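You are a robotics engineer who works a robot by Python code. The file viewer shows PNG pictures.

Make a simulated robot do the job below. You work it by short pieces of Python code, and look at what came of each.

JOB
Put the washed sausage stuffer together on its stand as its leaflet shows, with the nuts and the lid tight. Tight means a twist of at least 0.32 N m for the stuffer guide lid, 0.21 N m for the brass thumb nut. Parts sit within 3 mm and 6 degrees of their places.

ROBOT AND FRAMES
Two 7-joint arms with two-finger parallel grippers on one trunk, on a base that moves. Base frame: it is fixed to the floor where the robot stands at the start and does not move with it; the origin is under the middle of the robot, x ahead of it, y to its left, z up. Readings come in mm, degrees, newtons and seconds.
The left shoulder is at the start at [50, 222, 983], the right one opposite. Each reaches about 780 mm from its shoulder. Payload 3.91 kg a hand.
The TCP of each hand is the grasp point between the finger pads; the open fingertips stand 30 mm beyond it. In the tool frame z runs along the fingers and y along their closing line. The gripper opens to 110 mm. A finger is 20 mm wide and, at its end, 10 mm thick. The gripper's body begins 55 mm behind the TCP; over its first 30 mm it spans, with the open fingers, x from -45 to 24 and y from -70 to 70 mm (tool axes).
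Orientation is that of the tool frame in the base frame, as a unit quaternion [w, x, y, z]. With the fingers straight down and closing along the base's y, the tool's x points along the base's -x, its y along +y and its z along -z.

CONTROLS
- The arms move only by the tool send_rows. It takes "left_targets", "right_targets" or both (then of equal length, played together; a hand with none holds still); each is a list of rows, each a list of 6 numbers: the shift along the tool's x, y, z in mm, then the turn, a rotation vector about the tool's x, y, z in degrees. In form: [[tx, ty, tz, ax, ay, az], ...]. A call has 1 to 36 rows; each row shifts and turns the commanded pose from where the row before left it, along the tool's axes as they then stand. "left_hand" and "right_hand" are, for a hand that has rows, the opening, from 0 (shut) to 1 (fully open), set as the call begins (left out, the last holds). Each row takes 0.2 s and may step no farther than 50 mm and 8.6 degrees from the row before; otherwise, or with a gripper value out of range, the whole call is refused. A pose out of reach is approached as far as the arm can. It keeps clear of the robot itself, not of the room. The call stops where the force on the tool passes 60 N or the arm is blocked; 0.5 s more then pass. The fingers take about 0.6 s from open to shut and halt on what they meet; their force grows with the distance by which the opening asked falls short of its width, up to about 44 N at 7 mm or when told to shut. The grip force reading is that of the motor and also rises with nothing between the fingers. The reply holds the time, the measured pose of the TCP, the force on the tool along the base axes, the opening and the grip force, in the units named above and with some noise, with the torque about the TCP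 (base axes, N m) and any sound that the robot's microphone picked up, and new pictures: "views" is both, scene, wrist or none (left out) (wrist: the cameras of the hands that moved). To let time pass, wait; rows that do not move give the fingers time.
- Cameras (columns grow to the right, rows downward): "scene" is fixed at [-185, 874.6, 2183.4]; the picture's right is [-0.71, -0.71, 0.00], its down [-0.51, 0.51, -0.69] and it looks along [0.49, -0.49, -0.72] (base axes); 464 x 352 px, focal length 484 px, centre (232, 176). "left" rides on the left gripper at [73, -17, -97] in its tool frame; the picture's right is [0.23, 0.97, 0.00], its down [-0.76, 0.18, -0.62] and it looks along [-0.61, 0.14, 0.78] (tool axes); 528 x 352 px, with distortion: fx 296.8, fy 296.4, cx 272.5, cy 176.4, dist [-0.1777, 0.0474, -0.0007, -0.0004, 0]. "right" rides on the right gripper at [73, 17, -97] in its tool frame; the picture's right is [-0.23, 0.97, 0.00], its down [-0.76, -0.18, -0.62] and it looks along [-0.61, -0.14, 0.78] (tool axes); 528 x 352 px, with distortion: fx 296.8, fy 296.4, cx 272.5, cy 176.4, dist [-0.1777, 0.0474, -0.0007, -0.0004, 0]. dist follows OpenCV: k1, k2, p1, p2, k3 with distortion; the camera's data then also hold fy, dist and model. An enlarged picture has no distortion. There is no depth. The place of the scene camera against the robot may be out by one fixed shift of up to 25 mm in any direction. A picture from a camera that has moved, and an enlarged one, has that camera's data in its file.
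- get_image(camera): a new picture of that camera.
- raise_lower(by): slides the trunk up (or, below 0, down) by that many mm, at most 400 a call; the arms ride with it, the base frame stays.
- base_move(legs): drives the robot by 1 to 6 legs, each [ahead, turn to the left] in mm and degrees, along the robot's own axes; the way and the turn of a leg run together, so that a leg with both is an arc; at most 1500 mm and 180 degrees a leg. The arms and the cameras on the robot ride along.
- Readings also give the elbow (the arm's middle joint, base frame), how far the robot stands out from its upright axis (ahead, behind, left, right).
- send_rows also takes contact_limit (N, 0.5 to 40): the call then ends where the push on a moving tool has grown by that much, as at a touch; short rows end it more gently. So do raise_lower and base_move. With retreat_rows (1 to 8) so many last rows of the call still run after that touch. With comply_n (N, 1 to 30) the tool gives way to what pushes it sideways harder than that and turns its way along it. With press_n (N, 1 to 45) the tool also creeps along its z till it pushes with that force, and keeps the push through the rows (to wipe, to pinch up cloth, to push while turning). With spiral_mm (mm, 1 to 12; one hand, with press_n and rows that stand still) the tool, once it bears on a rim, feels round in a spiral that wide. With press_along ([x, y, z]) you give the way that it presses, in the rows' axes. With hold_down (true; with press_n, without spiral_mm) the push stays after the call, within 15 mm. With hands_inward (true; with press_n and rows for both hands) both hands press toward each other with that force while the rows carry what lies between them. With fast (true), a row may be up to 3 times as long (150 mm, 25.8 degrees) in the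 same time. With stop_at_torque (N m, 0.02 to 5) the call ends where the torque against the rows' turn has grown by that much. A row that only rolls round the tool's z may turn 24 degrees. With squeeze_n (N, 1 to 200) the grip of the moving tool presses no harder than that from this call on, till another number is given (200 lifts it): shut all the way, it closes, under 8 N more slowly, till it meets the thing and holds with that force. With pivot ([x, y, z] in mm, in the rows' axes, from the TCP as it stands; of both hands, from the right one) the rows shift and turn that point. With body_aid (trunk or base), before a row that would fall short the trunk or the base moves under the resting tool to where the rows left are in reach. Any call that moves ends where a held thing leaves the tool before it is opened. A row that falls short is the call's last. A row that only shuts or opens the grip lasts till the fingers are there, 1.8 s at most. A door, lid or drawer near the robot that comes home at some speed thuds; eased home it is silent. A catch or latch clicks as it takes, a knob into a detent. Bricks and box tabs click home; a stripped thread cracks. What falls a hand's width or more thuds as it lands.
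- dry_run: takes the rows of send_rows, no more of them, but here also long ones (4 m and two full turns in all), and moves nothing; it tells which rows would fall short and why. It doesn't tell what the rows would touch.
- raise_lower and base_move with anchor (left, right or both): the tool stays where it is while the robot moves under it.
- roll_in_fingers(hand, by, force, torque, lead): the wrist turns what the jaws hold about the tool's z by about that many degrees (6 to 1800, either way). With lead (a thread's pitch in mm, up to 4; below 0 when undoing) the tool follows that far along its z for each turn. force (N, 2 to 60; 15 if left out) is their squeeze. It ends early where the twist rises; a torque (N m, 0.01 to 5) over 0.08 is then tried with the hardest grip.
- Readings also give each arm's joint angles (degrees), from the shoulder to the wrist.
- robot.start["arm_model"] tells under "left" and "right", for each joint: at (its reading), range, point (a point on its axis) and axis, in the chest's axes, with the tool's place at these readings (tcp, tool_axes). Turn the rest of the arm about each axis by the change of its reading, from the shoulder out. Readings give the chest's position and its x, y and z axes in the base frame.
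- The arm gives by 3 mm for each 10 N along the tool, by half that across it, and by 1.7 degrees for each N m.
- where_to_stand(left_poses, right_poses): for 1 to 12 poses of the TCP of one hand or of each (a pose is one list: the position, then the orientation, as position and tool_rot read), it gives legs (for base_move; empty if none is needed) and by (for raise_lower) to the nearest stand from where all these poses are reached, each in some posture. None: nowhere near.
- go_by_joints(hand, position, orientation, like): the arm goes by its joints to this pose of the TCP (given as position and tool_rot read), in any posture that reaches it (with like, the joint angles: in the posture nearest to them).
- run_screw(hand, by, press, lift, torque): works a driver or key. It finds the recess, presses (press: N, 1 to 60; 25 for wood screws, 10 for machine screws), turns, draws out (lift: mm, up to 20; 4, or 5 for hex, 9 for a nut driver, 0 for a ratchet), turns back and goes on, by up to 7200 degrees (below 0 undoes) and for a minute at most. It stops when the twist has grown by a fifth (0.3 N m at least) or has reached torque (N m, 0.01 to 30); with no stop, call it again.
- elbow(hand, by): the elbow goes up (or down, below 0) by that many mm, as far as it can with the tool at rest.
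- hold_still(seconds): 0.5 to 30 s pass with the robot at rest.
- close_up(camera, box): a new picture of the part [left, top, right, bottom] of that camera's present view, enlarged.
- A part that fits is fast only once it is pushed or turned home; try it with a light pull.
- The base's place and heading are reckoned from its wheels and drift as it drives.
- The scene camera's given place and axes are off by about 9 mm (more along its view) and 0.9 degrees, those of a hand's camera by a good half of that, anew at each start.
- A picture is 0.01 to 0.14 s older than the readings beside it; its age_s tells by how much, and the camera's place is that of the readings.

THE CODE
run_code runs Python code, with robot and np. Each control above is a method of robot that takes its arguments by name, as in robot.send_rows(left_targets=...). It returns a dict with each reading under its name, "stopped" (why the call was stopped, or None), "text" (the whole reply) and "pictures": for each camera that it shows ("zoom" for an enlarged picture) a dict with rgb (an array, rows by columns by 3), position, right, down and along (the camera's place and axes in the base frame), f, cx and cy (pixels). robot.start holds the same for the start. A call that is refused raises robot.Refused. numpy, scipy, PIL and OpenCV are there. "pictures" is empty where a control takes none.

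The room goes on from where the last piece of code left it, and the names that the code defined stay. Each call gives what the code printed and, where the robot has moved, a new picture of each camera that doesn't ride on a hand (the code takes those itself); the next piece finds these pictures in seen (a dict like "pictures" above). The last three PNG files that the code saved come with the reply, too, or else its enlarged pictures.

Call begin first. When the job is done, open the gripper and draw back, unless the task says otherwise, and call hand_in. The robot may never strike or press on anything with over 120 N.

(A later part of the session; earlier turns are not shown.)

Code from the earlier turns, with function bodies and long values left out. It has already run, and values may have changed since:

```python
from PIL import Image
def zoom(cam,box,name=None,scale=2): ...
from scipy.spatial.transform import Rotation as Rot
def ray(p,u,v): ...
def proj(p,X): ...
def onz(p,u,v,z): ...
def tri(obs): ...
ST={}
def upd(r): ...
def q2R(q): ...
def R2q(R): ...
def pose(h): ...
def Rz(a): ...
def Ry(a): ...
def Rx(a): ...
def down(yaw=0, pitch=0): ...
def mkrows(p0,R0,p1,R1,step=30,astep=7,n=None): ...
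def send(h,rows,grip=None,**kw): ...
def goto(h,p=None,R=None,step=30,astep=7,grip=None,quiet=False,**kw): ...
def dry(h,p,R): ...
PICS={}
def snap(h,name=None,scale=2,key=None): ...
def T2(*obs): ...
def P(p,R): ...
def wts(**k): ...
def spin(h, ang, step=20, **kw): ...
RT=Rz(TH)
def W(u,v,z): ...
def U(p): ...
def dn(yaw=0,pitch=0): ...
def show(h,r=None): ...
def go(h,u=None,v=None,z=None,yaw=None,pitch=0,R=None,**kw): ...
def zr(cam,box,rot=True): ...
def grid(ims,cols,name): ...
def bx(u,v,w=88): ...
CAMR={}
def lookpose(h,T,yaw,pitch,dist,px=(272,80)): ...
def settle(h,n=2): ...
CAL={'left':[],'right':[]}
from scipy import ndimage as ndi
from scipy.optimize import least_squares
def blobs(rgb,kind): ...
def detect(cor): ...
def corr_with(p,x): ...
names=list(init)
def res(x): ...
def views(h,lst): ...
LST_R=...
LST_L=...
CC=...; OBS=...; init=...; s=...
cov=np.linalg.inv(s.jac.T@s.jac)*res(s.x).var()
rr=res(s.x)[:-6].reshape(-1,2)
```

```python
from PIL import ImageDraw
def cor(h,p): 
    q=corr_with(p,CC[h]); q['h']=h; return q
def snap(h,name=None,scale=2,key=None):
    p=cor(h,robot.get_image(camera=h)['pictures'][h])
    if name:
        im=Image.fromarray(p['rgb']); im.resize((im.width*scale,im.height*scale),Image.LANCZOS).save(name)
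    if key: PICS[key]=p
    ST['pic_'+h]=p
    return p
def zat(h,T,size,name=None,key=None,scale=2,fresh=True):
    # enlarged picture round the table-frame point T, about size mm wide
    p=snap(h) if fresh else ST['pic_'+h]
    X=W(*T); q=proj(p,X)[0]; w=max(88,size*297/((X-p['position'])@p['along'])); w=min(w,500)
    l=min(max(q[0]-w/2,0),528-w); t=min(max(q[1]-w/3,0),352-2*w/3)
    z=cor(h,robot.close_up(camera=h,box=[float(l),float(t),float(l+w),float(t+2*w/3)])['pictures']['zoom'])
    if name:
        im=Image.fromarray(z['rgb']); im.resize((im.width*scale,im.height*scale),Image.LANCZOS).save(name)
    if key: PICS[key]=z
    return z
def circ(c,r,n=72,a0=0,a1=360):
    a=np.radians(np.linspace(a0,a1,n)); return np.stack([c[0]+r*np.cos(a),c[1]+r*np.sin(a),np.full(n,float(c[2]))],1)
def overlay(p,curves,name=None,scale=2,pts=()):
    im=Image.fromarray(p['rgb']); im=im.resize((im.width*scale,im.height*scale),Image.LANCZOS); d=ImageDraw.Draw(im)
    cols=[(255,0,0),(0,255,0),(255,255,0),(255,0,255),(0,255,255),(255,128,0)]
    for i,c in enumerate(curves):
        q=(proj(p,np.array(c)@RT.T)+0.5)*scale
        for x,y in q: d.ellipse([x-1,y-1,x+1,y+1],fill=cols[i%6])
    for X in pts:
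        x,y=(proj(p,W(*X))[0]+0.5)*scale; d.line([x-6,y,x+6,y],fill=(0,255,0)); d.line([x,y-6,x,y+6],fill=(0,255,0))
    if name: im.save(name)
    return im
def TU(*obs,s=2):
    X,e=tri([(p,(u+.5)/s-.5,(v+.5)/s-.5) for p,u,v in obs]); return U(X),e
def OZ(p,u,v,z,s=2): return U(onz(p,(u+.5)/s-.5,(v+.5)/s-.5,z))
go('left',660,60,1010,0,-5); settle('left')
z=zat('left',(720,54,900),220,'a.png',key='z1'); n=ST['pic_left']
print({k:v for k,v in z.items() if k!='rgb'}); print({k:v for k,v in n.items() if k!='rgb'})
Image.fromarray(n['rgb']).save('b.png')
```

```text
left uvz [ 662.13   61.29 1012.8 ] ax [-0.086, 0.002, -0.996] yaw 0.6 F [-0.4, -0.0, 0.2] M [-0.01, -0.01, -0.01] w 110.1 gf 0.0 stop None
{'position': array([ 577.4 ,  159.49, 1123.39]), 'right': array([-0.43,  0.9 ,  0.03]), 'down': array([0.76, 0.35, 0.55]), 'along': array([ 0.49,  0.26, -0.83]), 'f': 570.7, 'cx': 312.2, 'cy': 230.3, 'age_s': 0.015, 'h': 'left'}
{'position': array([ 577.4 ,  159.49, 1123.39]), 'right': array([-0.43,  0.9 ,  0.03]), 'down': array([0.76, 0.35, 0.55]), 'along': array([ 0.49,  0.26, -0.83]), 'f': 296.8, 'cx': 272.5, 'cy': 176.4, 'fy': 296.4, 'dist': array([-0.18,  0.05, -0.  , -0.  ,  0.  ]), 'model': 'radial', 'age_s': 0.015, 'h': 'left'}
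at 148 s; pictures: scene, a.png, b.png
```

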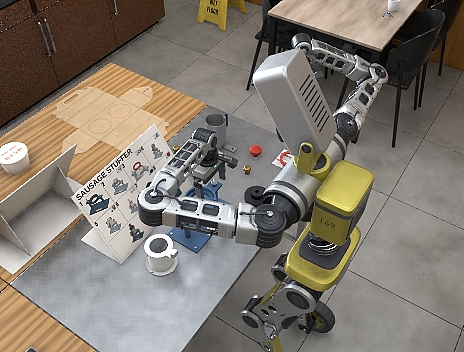

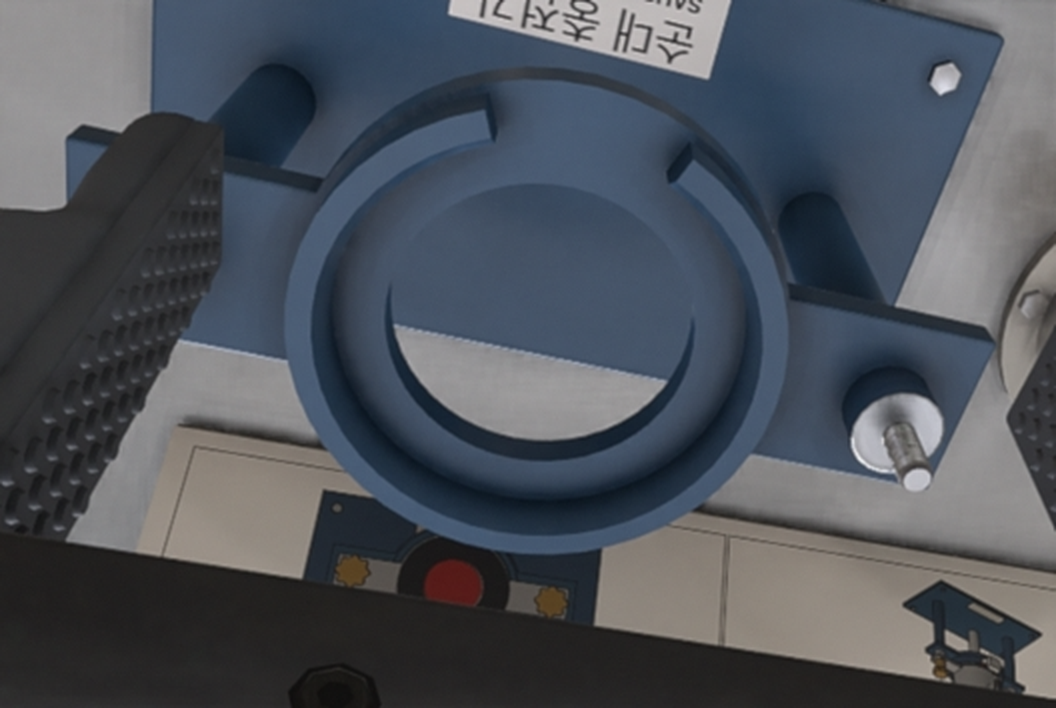

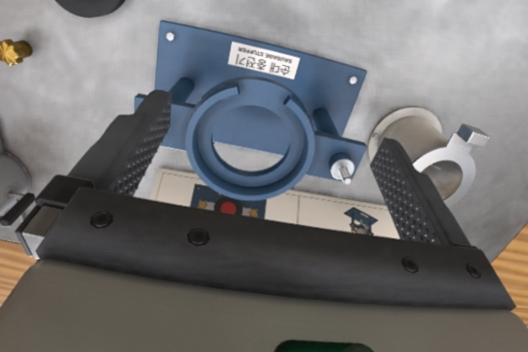

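```python
b=blobs(z['rgb'],'b'); b2=blobs(n['rgb'],'b')
j=np.hypot(b[:,0]-472,b[:,1]-39).argmin(); j2=np.hypot(b2[:,0]-353,b2[:,1]-80).argmin()
o,d=ray(z,*b[j,:2]); print('zoom->native',proj(n,o+d*300),b2[j2])
go('left',785,70,1020,-90,0); go('left',775,70,1010,-178,-5); settle('left')
zat('left',(720,54,900),240,'a.png',key='z2')
go('left',712,120,1010,-90,0); settle('left')
zat('left',(720,54,900),240,'b.png',key='z3')
```

```text
zoom->native [[353.18  80.22]] [352.56  79.7   84.     1.  ]
left uvz [ 785.54   69.63 1017.8 ] ax [-0.003, -0.003, -1.0] yaw -90.4 F [0.3, -0.1, 0.3] M [-0.02, 0.06, 0.03] w 110.1 gf 0.1 stop None
left uvz [ 774.96   68.37 1011.3 ] ax [0.088, 0.003, -0.996] yaw -177.8 F [0.4, 0.5, 0.7] M [-0.01, 0.01, 0.02] w 110.1 gf 0.0 stop None
left uvz [ 713.27  120.79 1009.9 ] ax [0.004, -0.002, -1.0] yaw -89.8 F [0.1, -0.9, -0.4] M [-0.0, -0.01, -0.01] w 110.1 gf 0.0 stop None
at 158 s; pictures: scene, a.png, b.png
```

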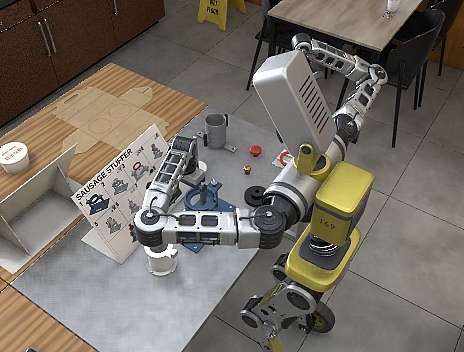

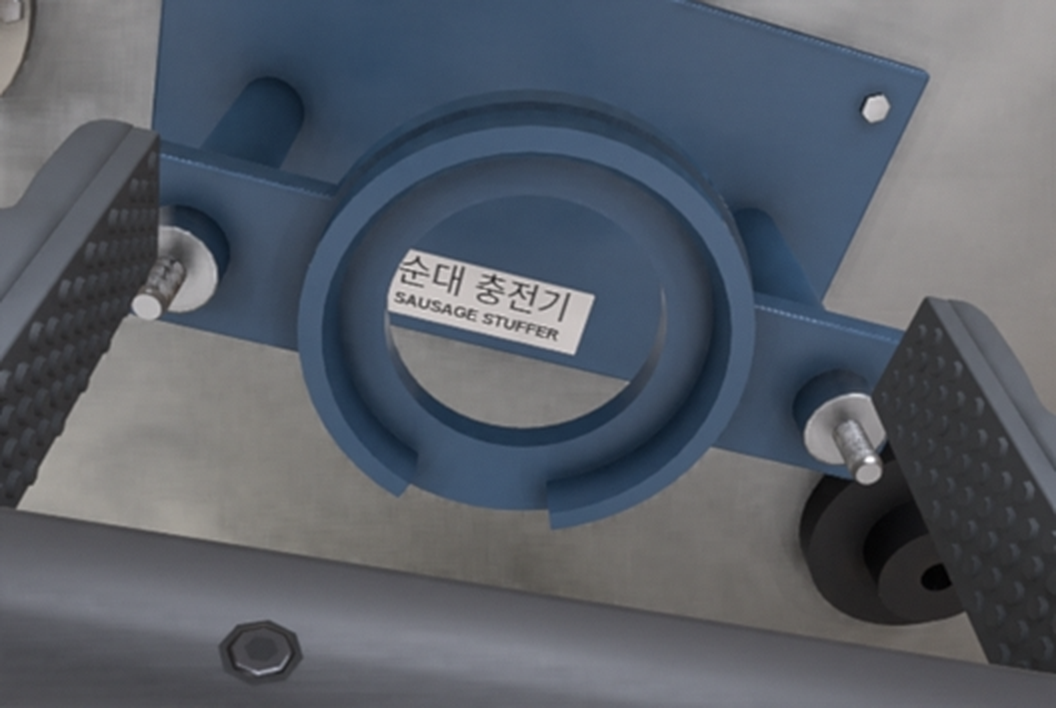

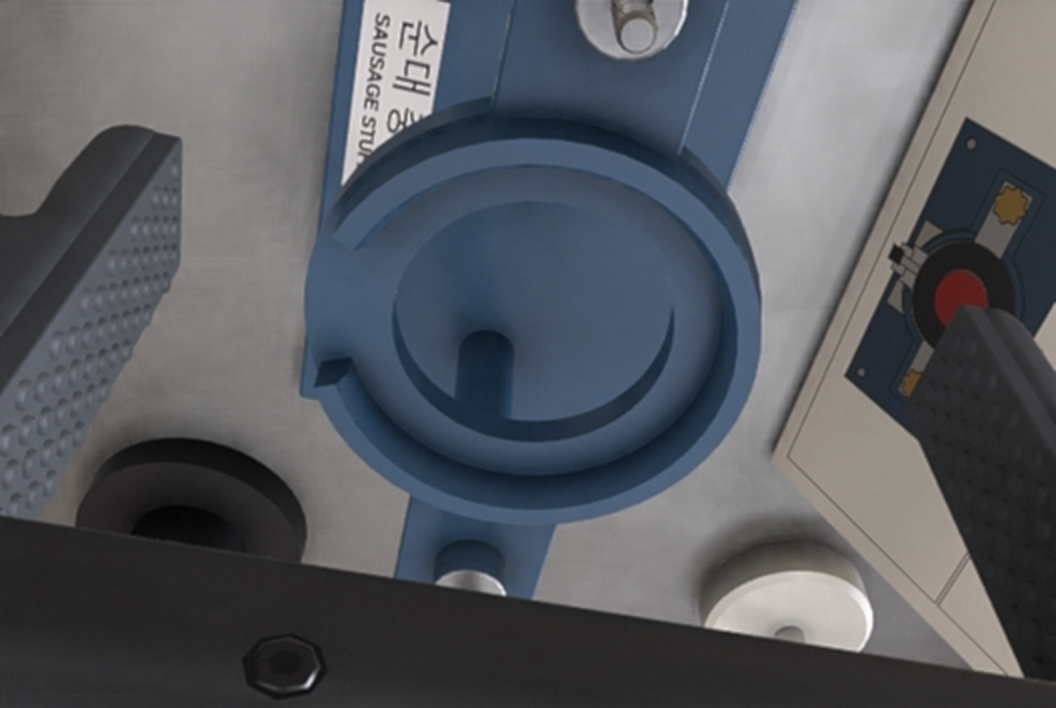

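```python
def cor(h,p):
    q=corr_with(p,CC[h]); q['h']=h
    if 'dist' not in p or p['dist'] is None:
        k=0.5*p['f']/296.8-0.5; q['cx']=p['cx']+k; q['cy']=p['cy']+k
    return q
for k in ('z1','z2','z3'):
    p=PICS[k]; kk=0.5*p['f']/296.8-0.5; p['cx']+=kk; p['cy']+=kk
z1,z2,z3=PICS['z1'],PICS['z2'],PICS['z3']
print('stud L tip',TU((z1,916,478),(z2,146,307),(z3,637,34)))
print('notch inner L top',TU((z1,669,183),(z2,417,484),(z3,350,249)))
print('notch outer L top',TU((z1,692,158),(z2,400,497),(z3,332,239)))
print('notch outer R top',TU((z1,485,108),(z2,551,530),(z3,315,388)))
print('bolt fl',OZ(z1,944,77,771.5),'bolt br',OZ(z2,875,107,771.5))
def edgepts(p,P3,rng=4,sign=0,thr=4):
    # P3: table-frame points of a closed/open curve; returns image edge points along normals
    q=proj(p,P3@RT.T); t=np.gradient(q,axis=0); t/=np.linalg.norm(t,axis=1)[:,None]+1e-9; nn=np.stack([t[:,1],-t[:,0]],1)
    if '_g' not in p: p['_g']=[ndi.gaussian_filter(p['rgb'][...,c].astype(float),0.8) for c in range(3)]
    ss=np.arange(-rng,rng+.01,.25); out=[]
    for i in range(len(q)):
        xy=q[i]+ss[:,None]*nn[i]
        if xy.min()<2 or xy[:,0].max()>p['rgb'].shape[1]-3 or xy[:,1].max()>p['rgb'].shape[0]-3: continue
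        v=np.stack([ndi.map_coordinates(g,[xy[:,1],xy[:,0]],order=1) for g in p['_g']],1)
        g=np.linalg.norm(v[4:]-v[:-4],axis=1)/np.sqrt(3); j=g.argmax()
        if g[j]<thr or j==0 or j==len(g)-1: continue
        out.append((i,xy[j+2],nn[i]))
    return out
def fitcirc(pics,c,r,rngs=(8,5,3),fix=(),arc=None,thr=4,verbose=True):
    x=np.array([c[0],c[1],c[2],r],float); free=[i for i in range(4) if 'uvzr'[i] not in fix]
    arcs=arc or [(0,360)]*len(pics)
    for rng in rngs:
        E=[edgepts(p,circ(x[:3],x[3],90,*a),rng,thr=thr) for p,a in zip(pics,arcs)]
        def f(y):
            xx=x.copy(); xx[free]=y; o=[]
            for p,e,a in zip(pics,E,arcs):
                if not e: continue
                q=proj(p,circ(xx[:3],xx[3],90,*a)@RT.T); idx=[k[0] for k in e]
                o+=list(((q[idx]-np.array([k[1] for k in e]))*np.array([k[2] for k in e])).sum(1))
            return np.array(o)
        s_=least_squares(f,x[free],loss='cauchy',f_scale=0.7); x[free]=s_.x
    if verbose: print('circle',x,'n',len(s_.fun),'med',round(float(np.median(abs(s_.fun))),2))
    return x
for z_ in (905,912):
  print([OZ(z1,u,v,z_) for u,v in((286,330),(788,330),(540,553))],[OZ(z2,u,v,z_) for u,v in((298,330),(754,310),(530,124))])
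```

```text
stud L tip (array([720.9 , 139.93, 916.13]), [0.3, 0.6, 0.4])
notch inner L top (array([673.9 ,  72.09, 895.35]), [0.9, 0.2, 1.0])
notch outer L top (array([668.72,  75.04, 895.8 ]), [0.3, 0.5, 0.5])
notch outer R top (array([668.37,  32.47, 896.05]), [0.4, 0.5, 0.5])
bolt fl [665.22 163.3  771.5 ] bolt br [775.56 -55.47 771.5 ]
[array([721.06,  -0.43, 905.  ]), array([697.18, 103.62, 905.  ]), array([768.17,  63.69, 905.  ])] [array([717.46, 108.89, 905.  ]), array([749.35,   7.74, 905.  ]), array([777.48,  69.63, 905.  ])]
[array([717.11,   0.81, 912.  ]), array([693.99, 101.52, 912.  ]), array([762.71,  62.87, 912.  ])] [array([721.37, 108.37, 912.  ]), array([752.23,  10.5 , 912.  ]), array([779.45,  70.39, 912.  ])]
at 158 s; pictures: none, as the robot has not moved
```

```python
pics=[z1,z2,z3]
c1=fitcirc(pics,(720,54,896),56,arc=[(-150,150)]*3)
c2=fitcirc(pics,(720,54,896),50,rngs=(5,3),arc=[(-150,150)]*3)
c3=fitcirc(pics,(720,54,884),36,rngs=(6,4,3))
c4=fitcirc([z1,z2],(720.9,139.5,899),11,rngs=(6,4,3))
print(OZ(z2,867,469,916.1), OZ(z2,843,428,c4[2]))
grid([overlay(p,[circ(c[:3],c[3]) for c in (c1,c2,c3,c4)],scale=2) for p in pics[:2]],1,'a.png')
```

```text
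circle [720.28  53.49 896.21  56.13] n 264 med 0.26
circle [720.24  53.48 896.22  50.33] n 270 med 0.28
circle [720.33  53.42 883.98  36.03] n 211 med 0.25
circle [721.2  139.95 896.56  10.76] n 147 med 0.48
[720.8 -31.3 916.1] [720.02 -31.24 896.56]
at 158 s; pictures: a.png
```

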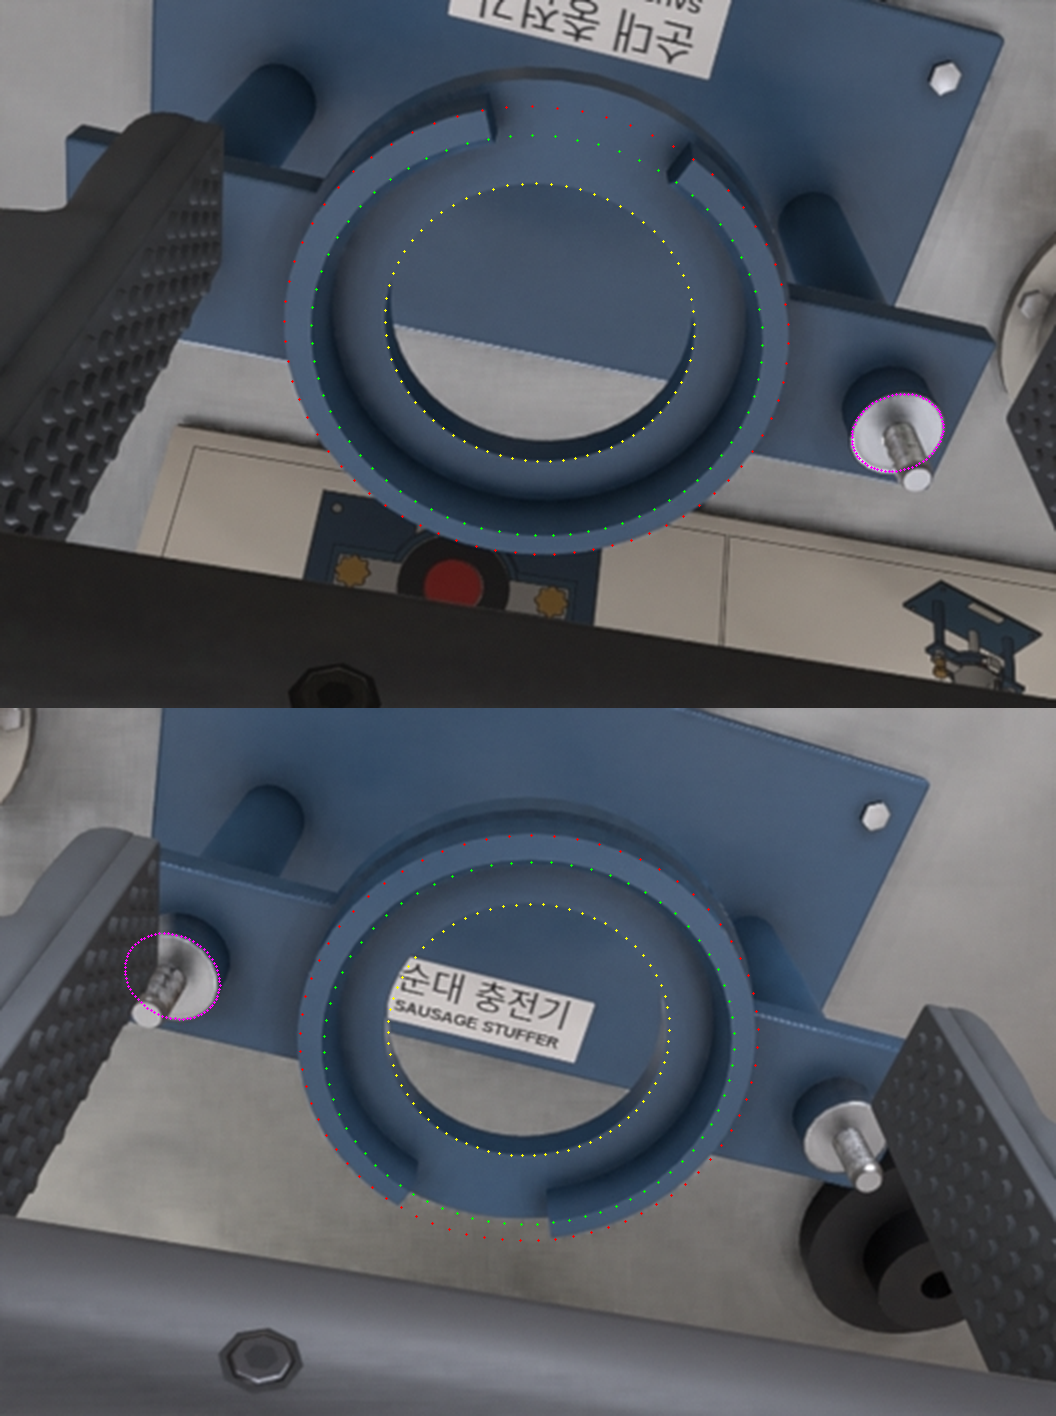

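```python
SC=np.array([720.3,53.6])
go('left',735,330,1010,-90,0); settle('left')
zat('left',(740,265,870),220,'a.png',key='n1')
go('left',660,300,1000,-10,0); settle('left')
zat('left',(740,265,870),220,'b.png',key='n2')
go('left',720,210,1010,70,0); settle('left')
zat('left',(740,265,870),220,'c.png',key='n3')
```

```text
left uvz [ 734.61  330.97 1007.8 ] ax [-0.004, 0.002, -1.0] yaw -90.0 F [0.3, 0.3, 1.4] M [0.02, 0.03, -0.03] w 110.1 gf 0.2 stop None
left uvz [ 661.24  299.1  1000.6 ] ax [-0.004, 0.001, -1.0] yaw -9.9 F [0.1, -0.1, -0.7] M [-0.02, -0.01, 0.0] w 110.1 gf 0.1 stop None
left uvz [ 718.17  209.26 1009.5 ] ax [0.005, -0.004, -1.0] yaw 70.2 F [0.6, -0.3, 0.0] M [-0.05, 0.03, 0.0] w 110.1 gf 0.0 stop None
at 168 s; pictures: scene, a.png, b.png, c.png
```

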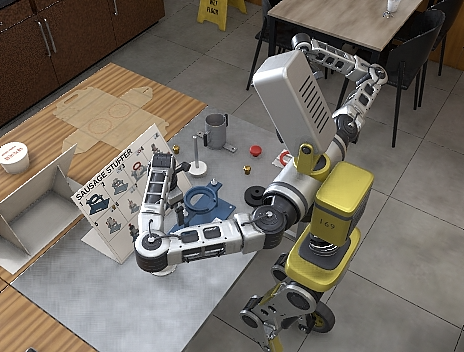

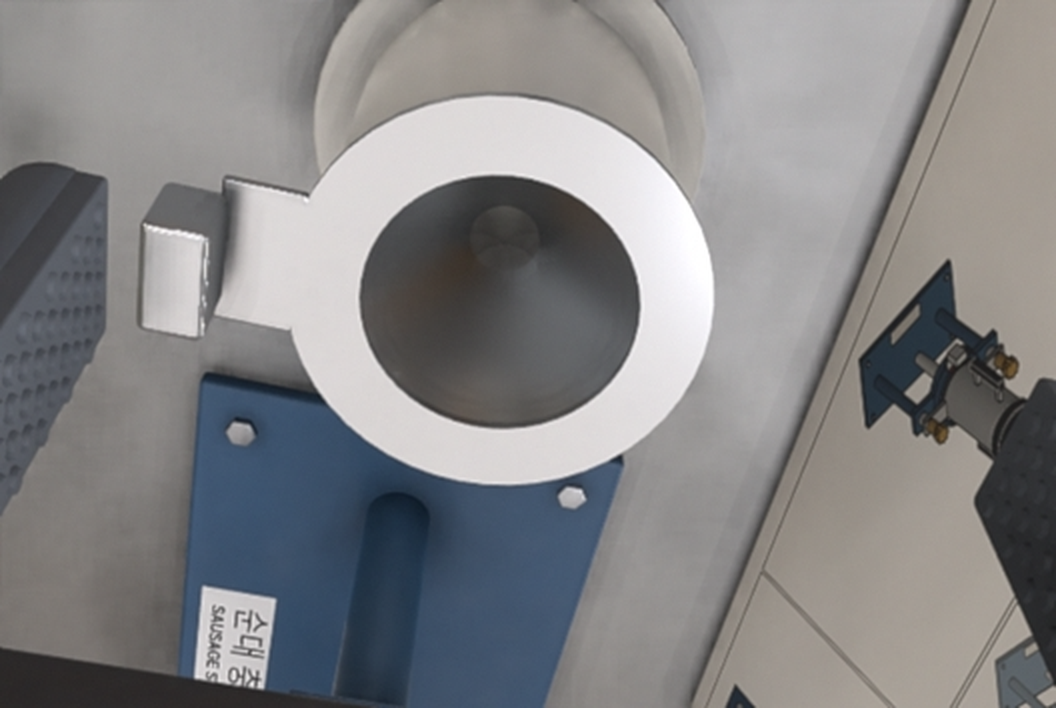

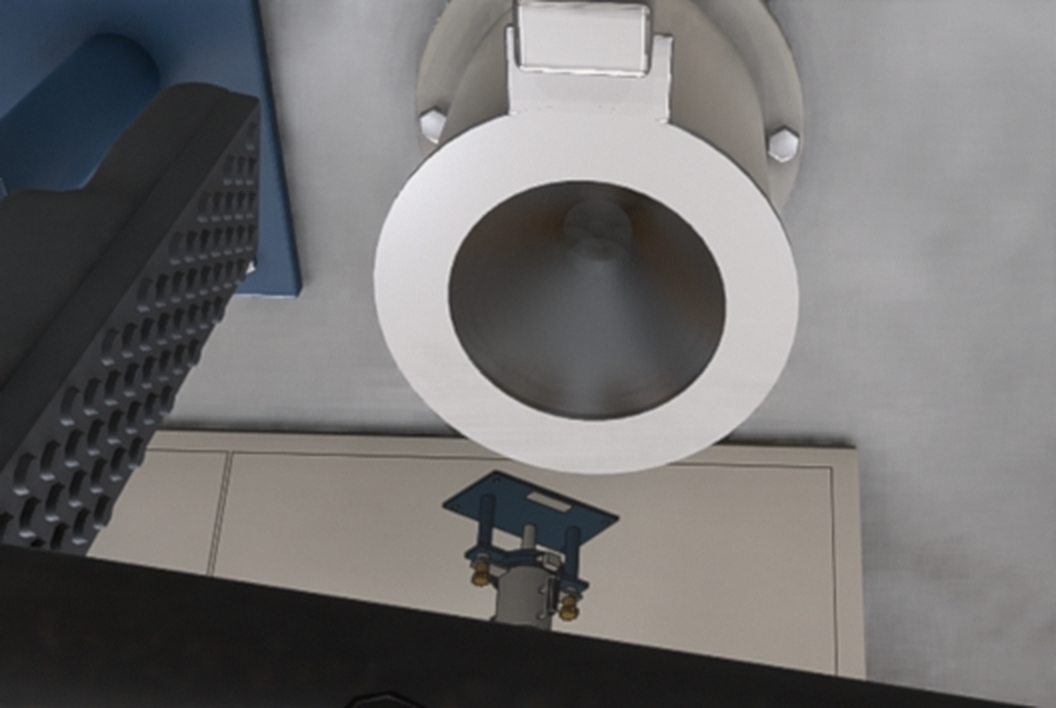

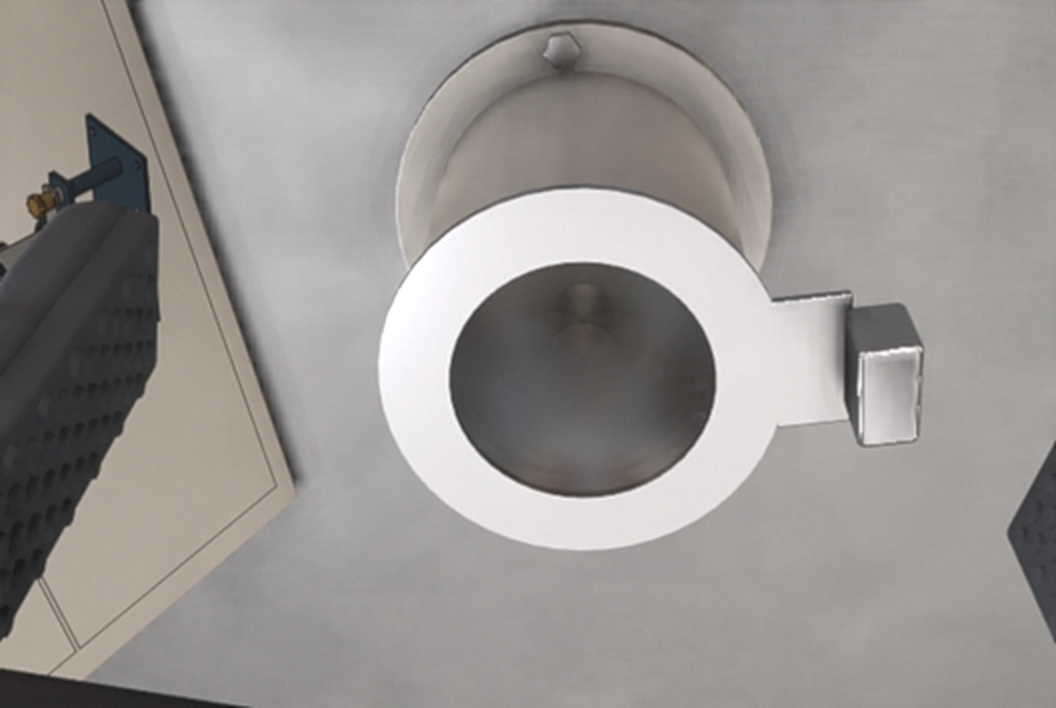

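```python
n1,n2,n3=PICS['n1'],PICS['n2'],PICS['n3']
c0,e=TU((n1,500,300),(n2,587,299),(n3,583,379)); print(c0,e)
ci=fitcirc([n1,n2,n3],c0,32); co=fitcirc([n1,n2,n3],ci,49,arc=[(-150,150)]*3)
print('block top: inner+v',TU((n1,208,232),(n2,650,76),(n3,860,446)))
print('block top: inner-v',TU((n1,199,338),(n2,519,69),(n3,862,350)))
print('block top: outer+v',TU((n1,142,224),(n2,652,2),(n3,919,442)))
print('block top: outer-v',TU((n1,137,329),(n3,923,345)))
print('tab root +v',TU((n1,309,197),(n2,669,123),(n3,778,427)))
print('tab root -v',TU((n1,291,330),(n2,509,115),(n3,772,301)))
print('tab end +v',TU((n1,225,178),(n2,673,37)),'tab end -v',TU((n2,506,30),(n3,851,293)))
print('spout top',TU((n1,505,240),(n2,599,230),(n3,583,312)))
```

```text
[730.45 273.74 858.37] [0.3, 0.9, 0.7]
circle [730.77 273.91 863.22  30.73] n 231 med 0.18
circle [730.78 273.89 863.33  46.84] n 231 med 0.19
block top: inner+v (array([669.97, 286.44, 880.24]), [0.2, 0.5, 0.4])
block top: inner-v (array([669.77, 262.58, 880.42]), [0.1, 0.3, 0.2])
block top: outer+v (array([657.07, 286.19, 881.19]), [0.8, 1.0, 0.6])
block top: outer-v (array([657.52, 262.51, 881.68]), [0.0, 0.0])
tab root +v (array([686.38, 290.21, 862.49]), [0.6, 0.6, 0.5])
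tab root -v (array([686.34, 258.07, 862.  ]), [0.2, 0.4, 0.3])
tab end +v (array([669.3 , 289.84, 860.79]), [0.3, 0.3]) tab end -v (array([669.04, 258.23, 862.39]), [0.2, 0.2])
spout top (array([730.65, 273.56, 824.93]), [0.8, 0.7, 0.2])
at 168 s; pictures: none, as the robot has not moved
```

```python
def fine(h,u=None,v=None,z=None,R=None,tol=0.4,n=3,**kw):
    p=U(pose(h)[0]); T=W(p[0] if u is None else u,p[1] if v is None else v,p[2] if z is None else z)
    if R is None: R=pose(h)[1]
    for i in range(n):
        p0,R0=pose(h)
        ea=np.degrees(np.linalg.norm(Rot.from_matrix(R0.T@R).as_rotvec()))
        if np.linalg.norm(T-p0)<tol and ea<0.25: break
        r=send(h,mkrows(p0,R0,T,R,20,5),**kw)
        if r['stopped']: break
    show(h)
def dz(h,d,step=3,**kw):
    p0,R0=pose(h); n=max(1,int(np.ceil(abs(d)/step)))
    r=send(h,mkrows(p0,R0,p0+[0,0,d],R0,n=min(n,36)),**kw); show(h); return r
go('left',773,54,1000,0,0,grip=0)
go('left',773,54,940,0,0); fine('left',773,54,936,dn())
r=dz('left',-16,step=1,contact_limit=3); print(r['text'])
r=upd(robot.hold_still(seconds=0.5)); show('left')
dz('left',60,step=20)
```

```text
left uvz [ 771.89   54.2  1000.2 ] ax [0.002, -0.0, -1.0] yaw -0.1 F [-0.3, -0.3, -0.4] M [0.01, -0.02, 0.0] w 0.1 gf 33.2 stop None
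left uvz [773.12  55.17 940.4 ] ax [0.004, -0.0, -1.0] yaw 0.0 F [-0.2, -0.8, 0.0] M [0.03, 0.03, 0.0] w 0.1 gf 33.2 stop None
left uvz [774.79  53.39 936.6 ] ax [0.002, -0.002, -1.0] yaw -0.2 F [-0.7, -0.4, 0.4] M [0.0, 0.0, 0.0] w 0.1 gf 32.8 stop None
left uvz [774.5   53.96 927.3 ] ax [0.002, -0.002, -1.0] yaw -0.2 F [0.1, 0.1, 0.2] M [0.02, 0.01, -0.03] w 0.1 gf 32.5 stop stopped in row 12 (left hand): the force on the tool changed by as much as was asked; the commanded pose now lies on the row's line, as far along as the tool got
time_s: 175.8
left_position: [747.1, 211.2, 927.3]
left_tool_rot: [0.001, -0.101, 0.995, -0.001]
left_ft_force: [0.1, 0.1, 0.2]
left_moment: [0.02, 0.01, -0.03]
left_grip_width: 0.1
left_gripper_force: 32.5
left_joint angles: [84.9, 21.5, -94.1, 89.4, 85.3, -83.9, 68.1]
left_elbow: [569.4, 439.7, 1148.7]
right_position: [664.3, -249.9, 1128.9]
right_tool_rot: [-0.001, -0.105, 0.994, 0.002]
right_ft_force: [0.5, 1.0, 1.1]
right_moment: [0.01, -0.02, -0.02]
right_grip_width: 110.0
right_gripper_force: 0.0
right_joint angles: [128.3, 90.3, -96.4, 122.8, -71.1, 116.3, -142.9]
right_elbow: [483.6, -430.3, 1187.3]
left joints allow a turn about the tool's z of: [240.0, -100.0]
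trunk travel left (down, up): [-417.0, 65.0]
robot x, y, heading: [308.6, 63.6, 12.1]
stands out: [502.0, 293.0, 373.0, 581.0]
chest position: [310.6, 64.9, 1175.0]
chest axes: [[0.9781, 0.2081, 0.0001], [-0.2081, 0.9781, 0.0], [-0.0001, 0.0, 1.0]]
stopped in row 12 (left hand): the force on the tool changed by as much as was asked; the commanded pose now lies on the row's line, as far along as the tool got
left uvz [774.5   53.96 927.3 ] ax [0.002, -0.002, -1.0] yaw -0.2 F [0.3, 1.0, -0.7] M [-0.01, 0.0, -0.01] w 0.1 gf 33.0 stop None
left uvz [773.36  53.38 988.  ] ax [0.002, -0.002, -1.0] yaw -0.2 F [-0.3, 0.5, -0.5] M [-0.02, 0.01, -0.02] w 0.1 gf 32.7 stop None
at 177 s; pictures: scene
```

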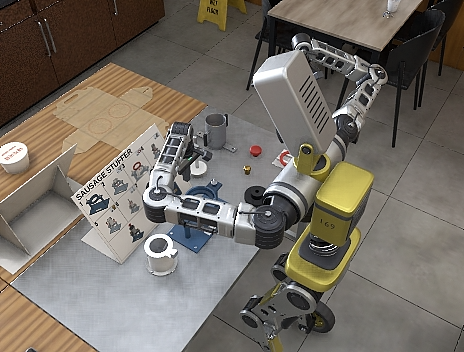

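```python
go('left',662,274.4,990,0,0,grip=0.42)
go('left',662,274.4,935,0,0)
T=W(662,274.4,935)
for i in range(3):
    settle('left',1); show('left')
for i in range(6):
    p0,R0_=pose('left'); send('left',mkrows(p0,R0_,T,dn(),20,5)); show('left')
```

```text
left uvz [662.69 276.22 991.3 ] ax [0.002, 0.004, -1.0] yaw 0.4 F [-0.7, -0.6, -0.1] M [-0.0, -0.01, 0.0] w 46.0 gf 0.0 stop None
left uvz [661.07 274.82 933.  ] ax [-0.006, -0.003, -1.0] yaw -0.1 F [0.1, -0.8, -0.3] M [-0.02, 0.0, 0.01] w 46.0 gf 0.1 stop None
left uvz [660.97 274.84 933.2 ] ax [-0.006, -0.003, -1.0] yaw -0.1 F [-0.3, -1.2, -0.4] M [-0.03, -0.01, 0.01] w 46.0 gf 0.0 stop None
left uvz [660.97 274.84 933.4 ] ax [-0.006, -0.003, -1.0] yaw -0.1 F [-0.2, 0.7, -0.8] M [-0.0, -0.01, -0.01] w 46.0 gf 0.0 stop None
left uvz [660.97 274.84 933.4 ] ax [-0.006, -0.003, -1.0] yaw -0.1 F [-0.1, 0.6, 0.2] M [-0.05, 0.0, -0.03] w 46.0 gf 0.0 stop None
left uvz [662.48 272.28 935.5 ] ax [0.002, 0.002, -1.0] yaw -0.1 F [-0.1, 0.3, 0.1] M [0.0, 0.01, 0.0] w 46.0 gf 0.1 stop None
left uvz [660.56 274.32 933.8 ] ax [0.002, 0.004, -1.0] yaw -0.1 F [0.6, -0.2, 0.6] M [-0.01, 0.0, 0.03] w 46.0 gf 0.1 stop None
left uvz [663.54 274.92 935.9 ] ax [-0.001, -0.008, -1.0] yaw 0.0 F [-0.1, -0.7, -0.5] M [0.03, -0.01, 0.05] w 46.0 gf 0.0 stop None
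left uvz [661.38 274.35 935.  ] ax [0.004, -0.0, -1.0] yaw -0.1 F [-0.9, -0.2, 0.4] M [0.01, 0.02, 0.0] w 46.0 gf 0.0 stop None
left uvz [661.76 274.68 934.9 ] ax [-0.004, -0.002, -1.0] yaw 0.4 F [0.6, -0.2, 0.3] M [-0.02, 0.01, -0.02] w 46.0 gf 0.1 stop None
left uvz [661.75 274.17 935.3 ] ax [0.004, 0.004, -1.0] yaw -0.2 F [-0.2, -0.5, -0.9] M [0.02, -0.02, 0.01] w 46.0 gf 0.0 stop None
at 185 s; pictures: scene
```

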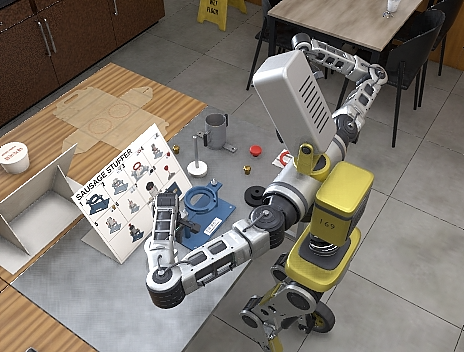

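```python
CMD={}
def resync(h): 
    p,R=pose(h); CMD[h]=[p,R,1]
def cmd(h):
    if h not in CMD: resync(h)
    return CMD[h][0].copy(),CMD[h][1].copy()
def send(h,rows,grip=None,**kw):
    p,R=cmd(h)
    a={h+'_targets':rows}
    if grip is not None: a[h+'_hand']=float(grip)
    r=upd(robot.send_rows(**a,**kw))
    special=any(k in kw for k in('press_n','comply_n','spiral_mm','pivot','body_aid'))
    if r['stopped'] or special or 'out of reach' in r['text']:
        resync(h); return r
    for w in rows:
        p=p+R@np.array(w[:3],float); R=R@Rot.from_rotvec(np.radians(w[3:])).as_matrix()
    n=CMD[h][2]; pm,Rm=pose(h)
    if np.any(np.array(rows)!=0):
        F=np.linalg.norm(r[h+'_ft_force'])
        if np.linalg.norm(pm-p)>5 and F<4: print('  resync',U(pm-p)); resync(h); return r
        if F<6:
            n=min(n+1,8); p=p+(pm-p)/n; R=R@Rot.from_rotvec(Rot.from_matrix(R.T@Rm).as_rotvec()/n).as_matrix()
    CMD[h]=[p,R,n]
    return r
def goto(h,p=None,R=None,step=30,astep=7,grip=None,quiet=False,**kw):
    p0,R0=cmd(h)
    p=p0 if p is None else np.array(p,float); R=R0 if R is None else R
    rows=mkrows(p0,R0,p,R,step,astep)
    while rows:
        r=send(h,rows[:36],grip,**kw); rows=rows[36:]
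        if r['stopped']: break
    if not quiet or r['stopped']: show(h)
    return r
def go(h,u=None,v=None,z=None,yaw=None,pitch=0,R=None,**kw):
    p=U(cmd(h)[0])
    p=W(p[0] if u is None else u,p[1] if v is None else v,p[2] if z is None else z)
    if yaw is not None: R=dn(yaw,pitch)
    return goto(h,p,R,**kw)
def dz(h,d,step=3,**kw):
    p0,R0=cmd(h); n=max(1,int(np.ceil(abs(d)/step)))
    r=send(h,mkrows(p0,R0,p0+[0,0,d],R0,n=min(n,36)),**kw); show(h); return r
def fine(h,u=None,v=None,z=None,R=None,tol=0.6,atol=0.35,n=6,**kw):
    p=U(cmd(h)[0]); T=W(p[0] if u is None else u,p[1] if v is None else v,p[2] if z is None else z)
    if R is None: R=cmd(h)[1]
    for i in range(n):
        pm,Rm=pose(h)
        ea=np.degrees(np.linalg.norm(Rot.from_matrix(Rm.T@R).as_rotvec()))
        if np.linalg.norm((T-pm)[:2])<tol and abs((T-pm)[2])<2*tol and ea<atol and np.linalg.norm(T-cmd(h)[0])<1.5: break
        p0,R0=cmd(h)
        r=send(h,mkrows(p0,R0,T+[0,0,0.05*(-1)**i],R,20,5),**kw)
        if r['stopped']: break
    show(h)
def grip(h,w,n=1,**kw):
    r=send(h,[[0]*6]*n,grip=w/110.,**kw); show(h); return r
fine('left',662,274.4,912,dn())
fine('left',662,274.4,894.5,dn(),contact_limit=5)
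snap('left','a.png')
zoom('scene',[130,215,200,280],'b.png')
```

```text
left uvz [661.54 274.62 911.9 ] ax [-0.002, 0.0, -1.0] yaw 0.0 F [0.1, -1.3, 1.2] M [0.04, -0.03, 0.01] w 46.0 gf 0.1 stop None
left uvz [662.12 273.99 894.9 ] ax [0.002, 0.002, -1.0] yaw -0.1 F [0.5, 0.3, 0.1] M [0.01, -0.0, 0.0] w 46.0 gf 0.0 stop None
at 190 s; pictures: scene, a.png, b.png
```

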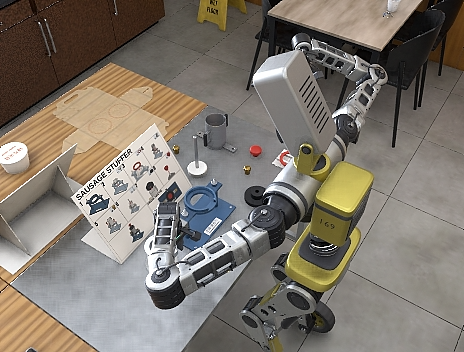

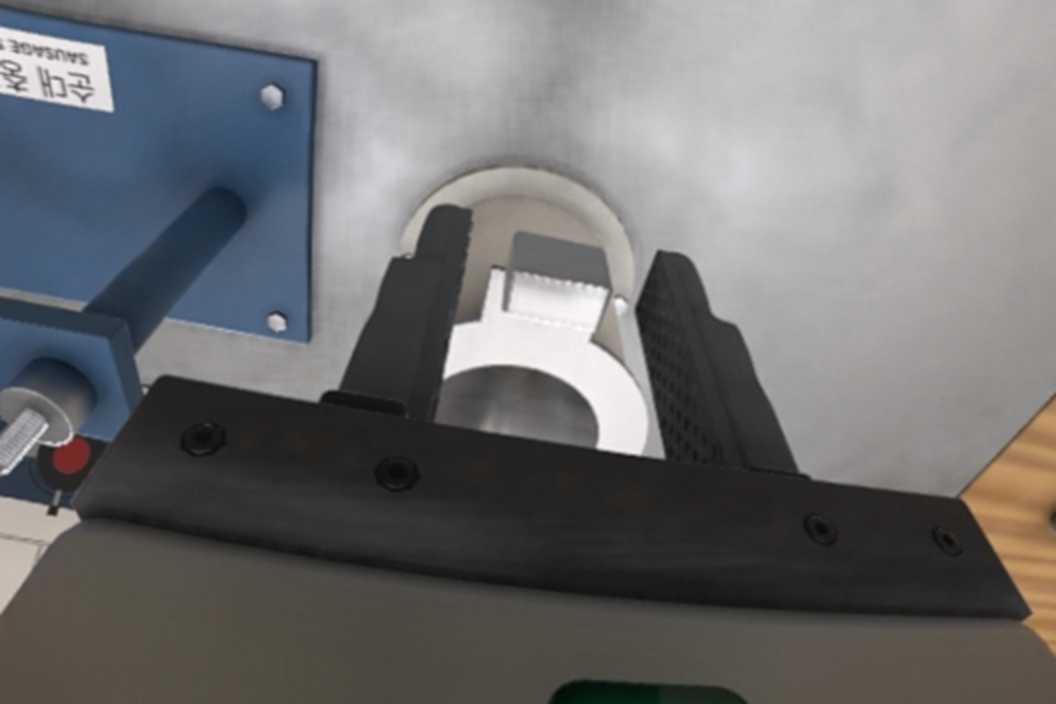

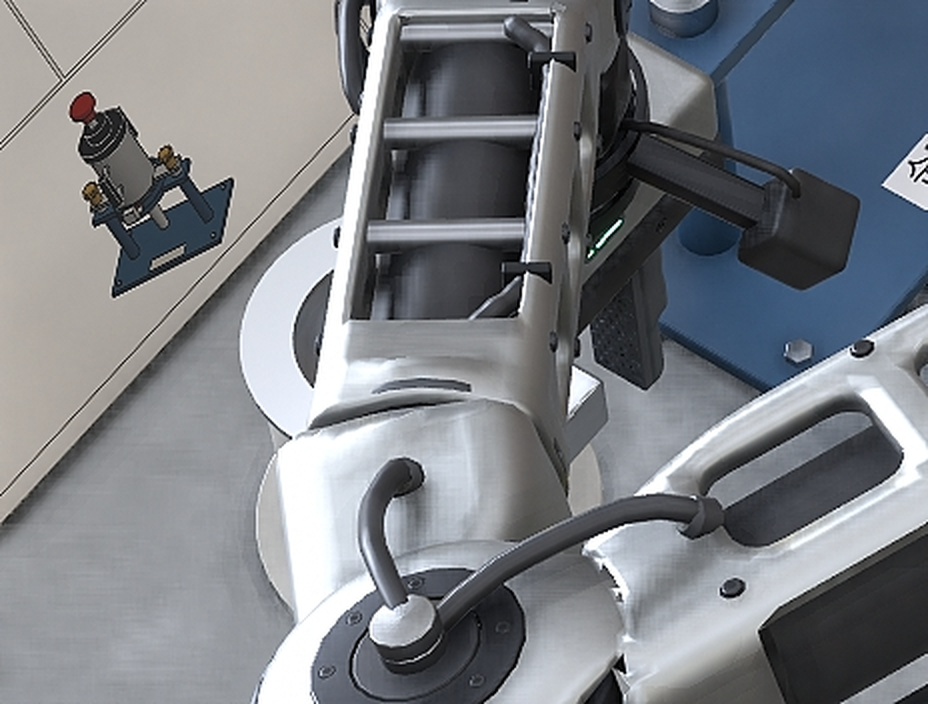

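```python
grip('left',0,n=4,squeeze_n=44)
za=zat('left',(700,274,865),130,'a.png',key='ng0')
dz('left',20,step=3)
r=upd(robot.hold_still(seconds=1)); show('left')
zb=zat('left',(700,274,885),130,'b.png',key='ng1')
```

```text
left uvz [662.24 274.07 894.9 ] ax [-0.006, -0.001, -1.0] yaw 0.0 F [-0.4, 1.3, 0.6] M [0.05, -0.03, 0.01] w 24.4 gf 43.9 stop None
left uvz [662.29 273.34 917.1 ] ax [0.002, -0.004, -1.0] yaw -0.1 F [-0.0, -0.1, -0.9] M [0.01, 0.07, 0.03] w 24.4 gf 44.3 stop None
left uvz [662.2  273.36 916.6 ] ax [0.002, -0.004, -1.0] yaw -0.1 F [-0.6, -0.3, -1.8] M [0.02, 0.09, 0.02] w 24.4 gf 44.5 stop None
at 194 s; pictures: scene, a.png, b.png
```

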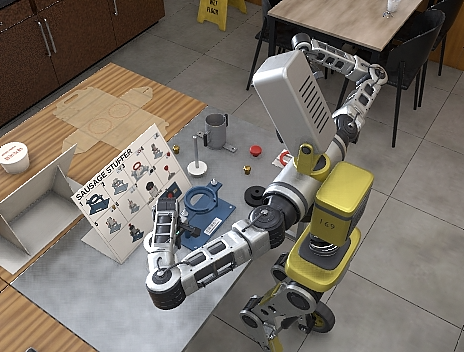

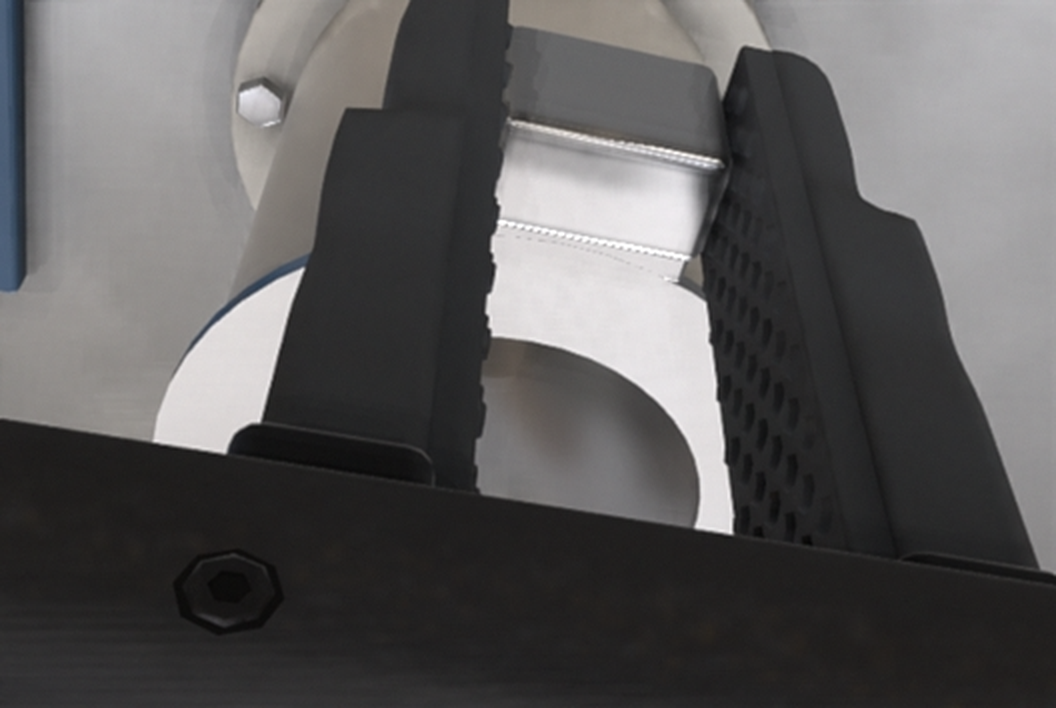

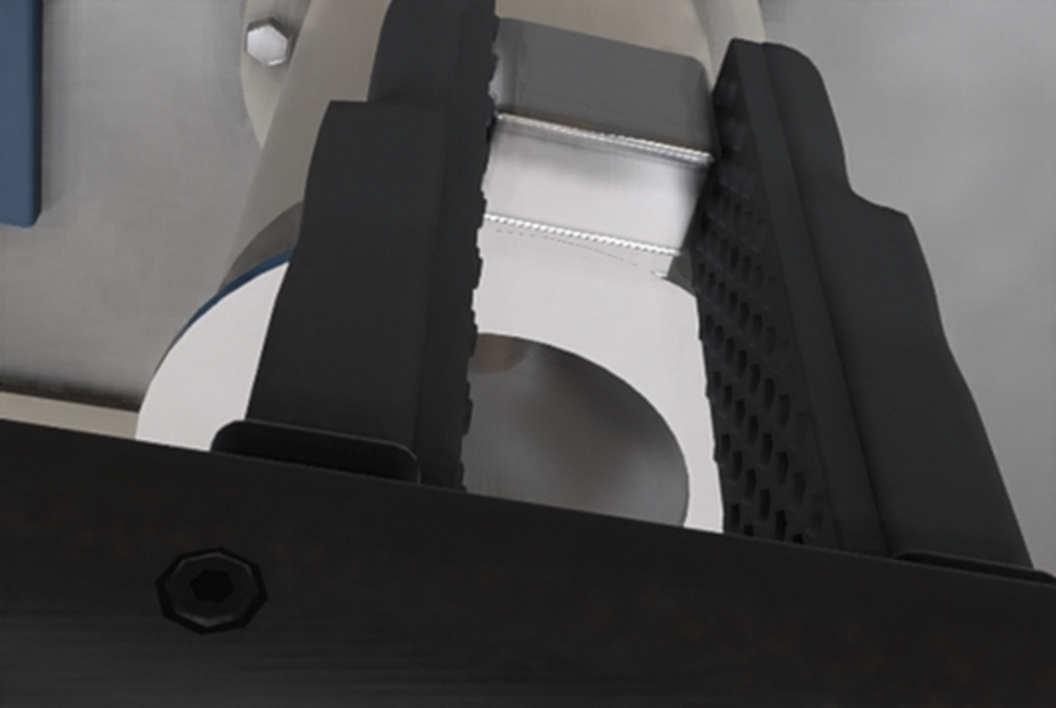

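```python
go('left',662.2,274.0,1075,step=15)
go('right',650,-260,1090,-90)
go('right',700,-230,1090,-180)
go('right',720,-200,1070,-265)
go('right',720,-160,1030,-268,20)
go('left',651.75,53.75,1075,step=20)
settle('left')
snap('right','a.png'); snap('left','b.png')
```

```text
left uvz [661.12 274.1  979.8 ] ax [0.005, -0.007, -1.0] yaw 0.0 F [0.1, 0.8, -0.3] M [0.03, -0.03, 0.04] w 0.0 gf 32.2 stop stopped in row 6 (left hand): the held thing left the tool; the commanded pose is now the measured one
right uvz [ 649.04 -260.02 1091.3 ] ax [-0.001, 0.002, -1.0] yaw -90.0 F [-0.1, -0.7, -0.7] M [0.0, 0.0, -0.05] w 110.0 gf 0.1 stop None
right uvz [ 698.32 -228.53 1089.3 ] ax [-0.002, -0.004, -1.0] yaw 179.9 F [-0.9, -0.4, -0.8] M [-0.03, 0.01, -0.01] w 110.0 gf 0.1 stop None
right uvz [ 720.86 -200.86 1070.8 ] ax [-0.0, -0.003, -1.0] yaw 95.3 F [0.2, -0.1, 0.6] M [0.01, -0.02, 0.02] w 110.0 gf 0.0 stop None
right uvz [ 718.82 -159.26 1029.7 ] ax [-0.01, 0.342, -0.94] yaw 92.0 F [-0.6, -0.2, 0.4] M [0.01, 0.02, 0.01] w 110.0 gf 0.1 stop None
left uvz [ 651.34   54.66 1071.9 ] ax [0.004, -0.004, -1.0] yaw 0.0 F [0.1, 1.1, 0.1] M [0.0, 0.0, -0.02] w 0.0 gf 32.1 stop None
at 210 s; pictures: scene, a.png, b.png
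```

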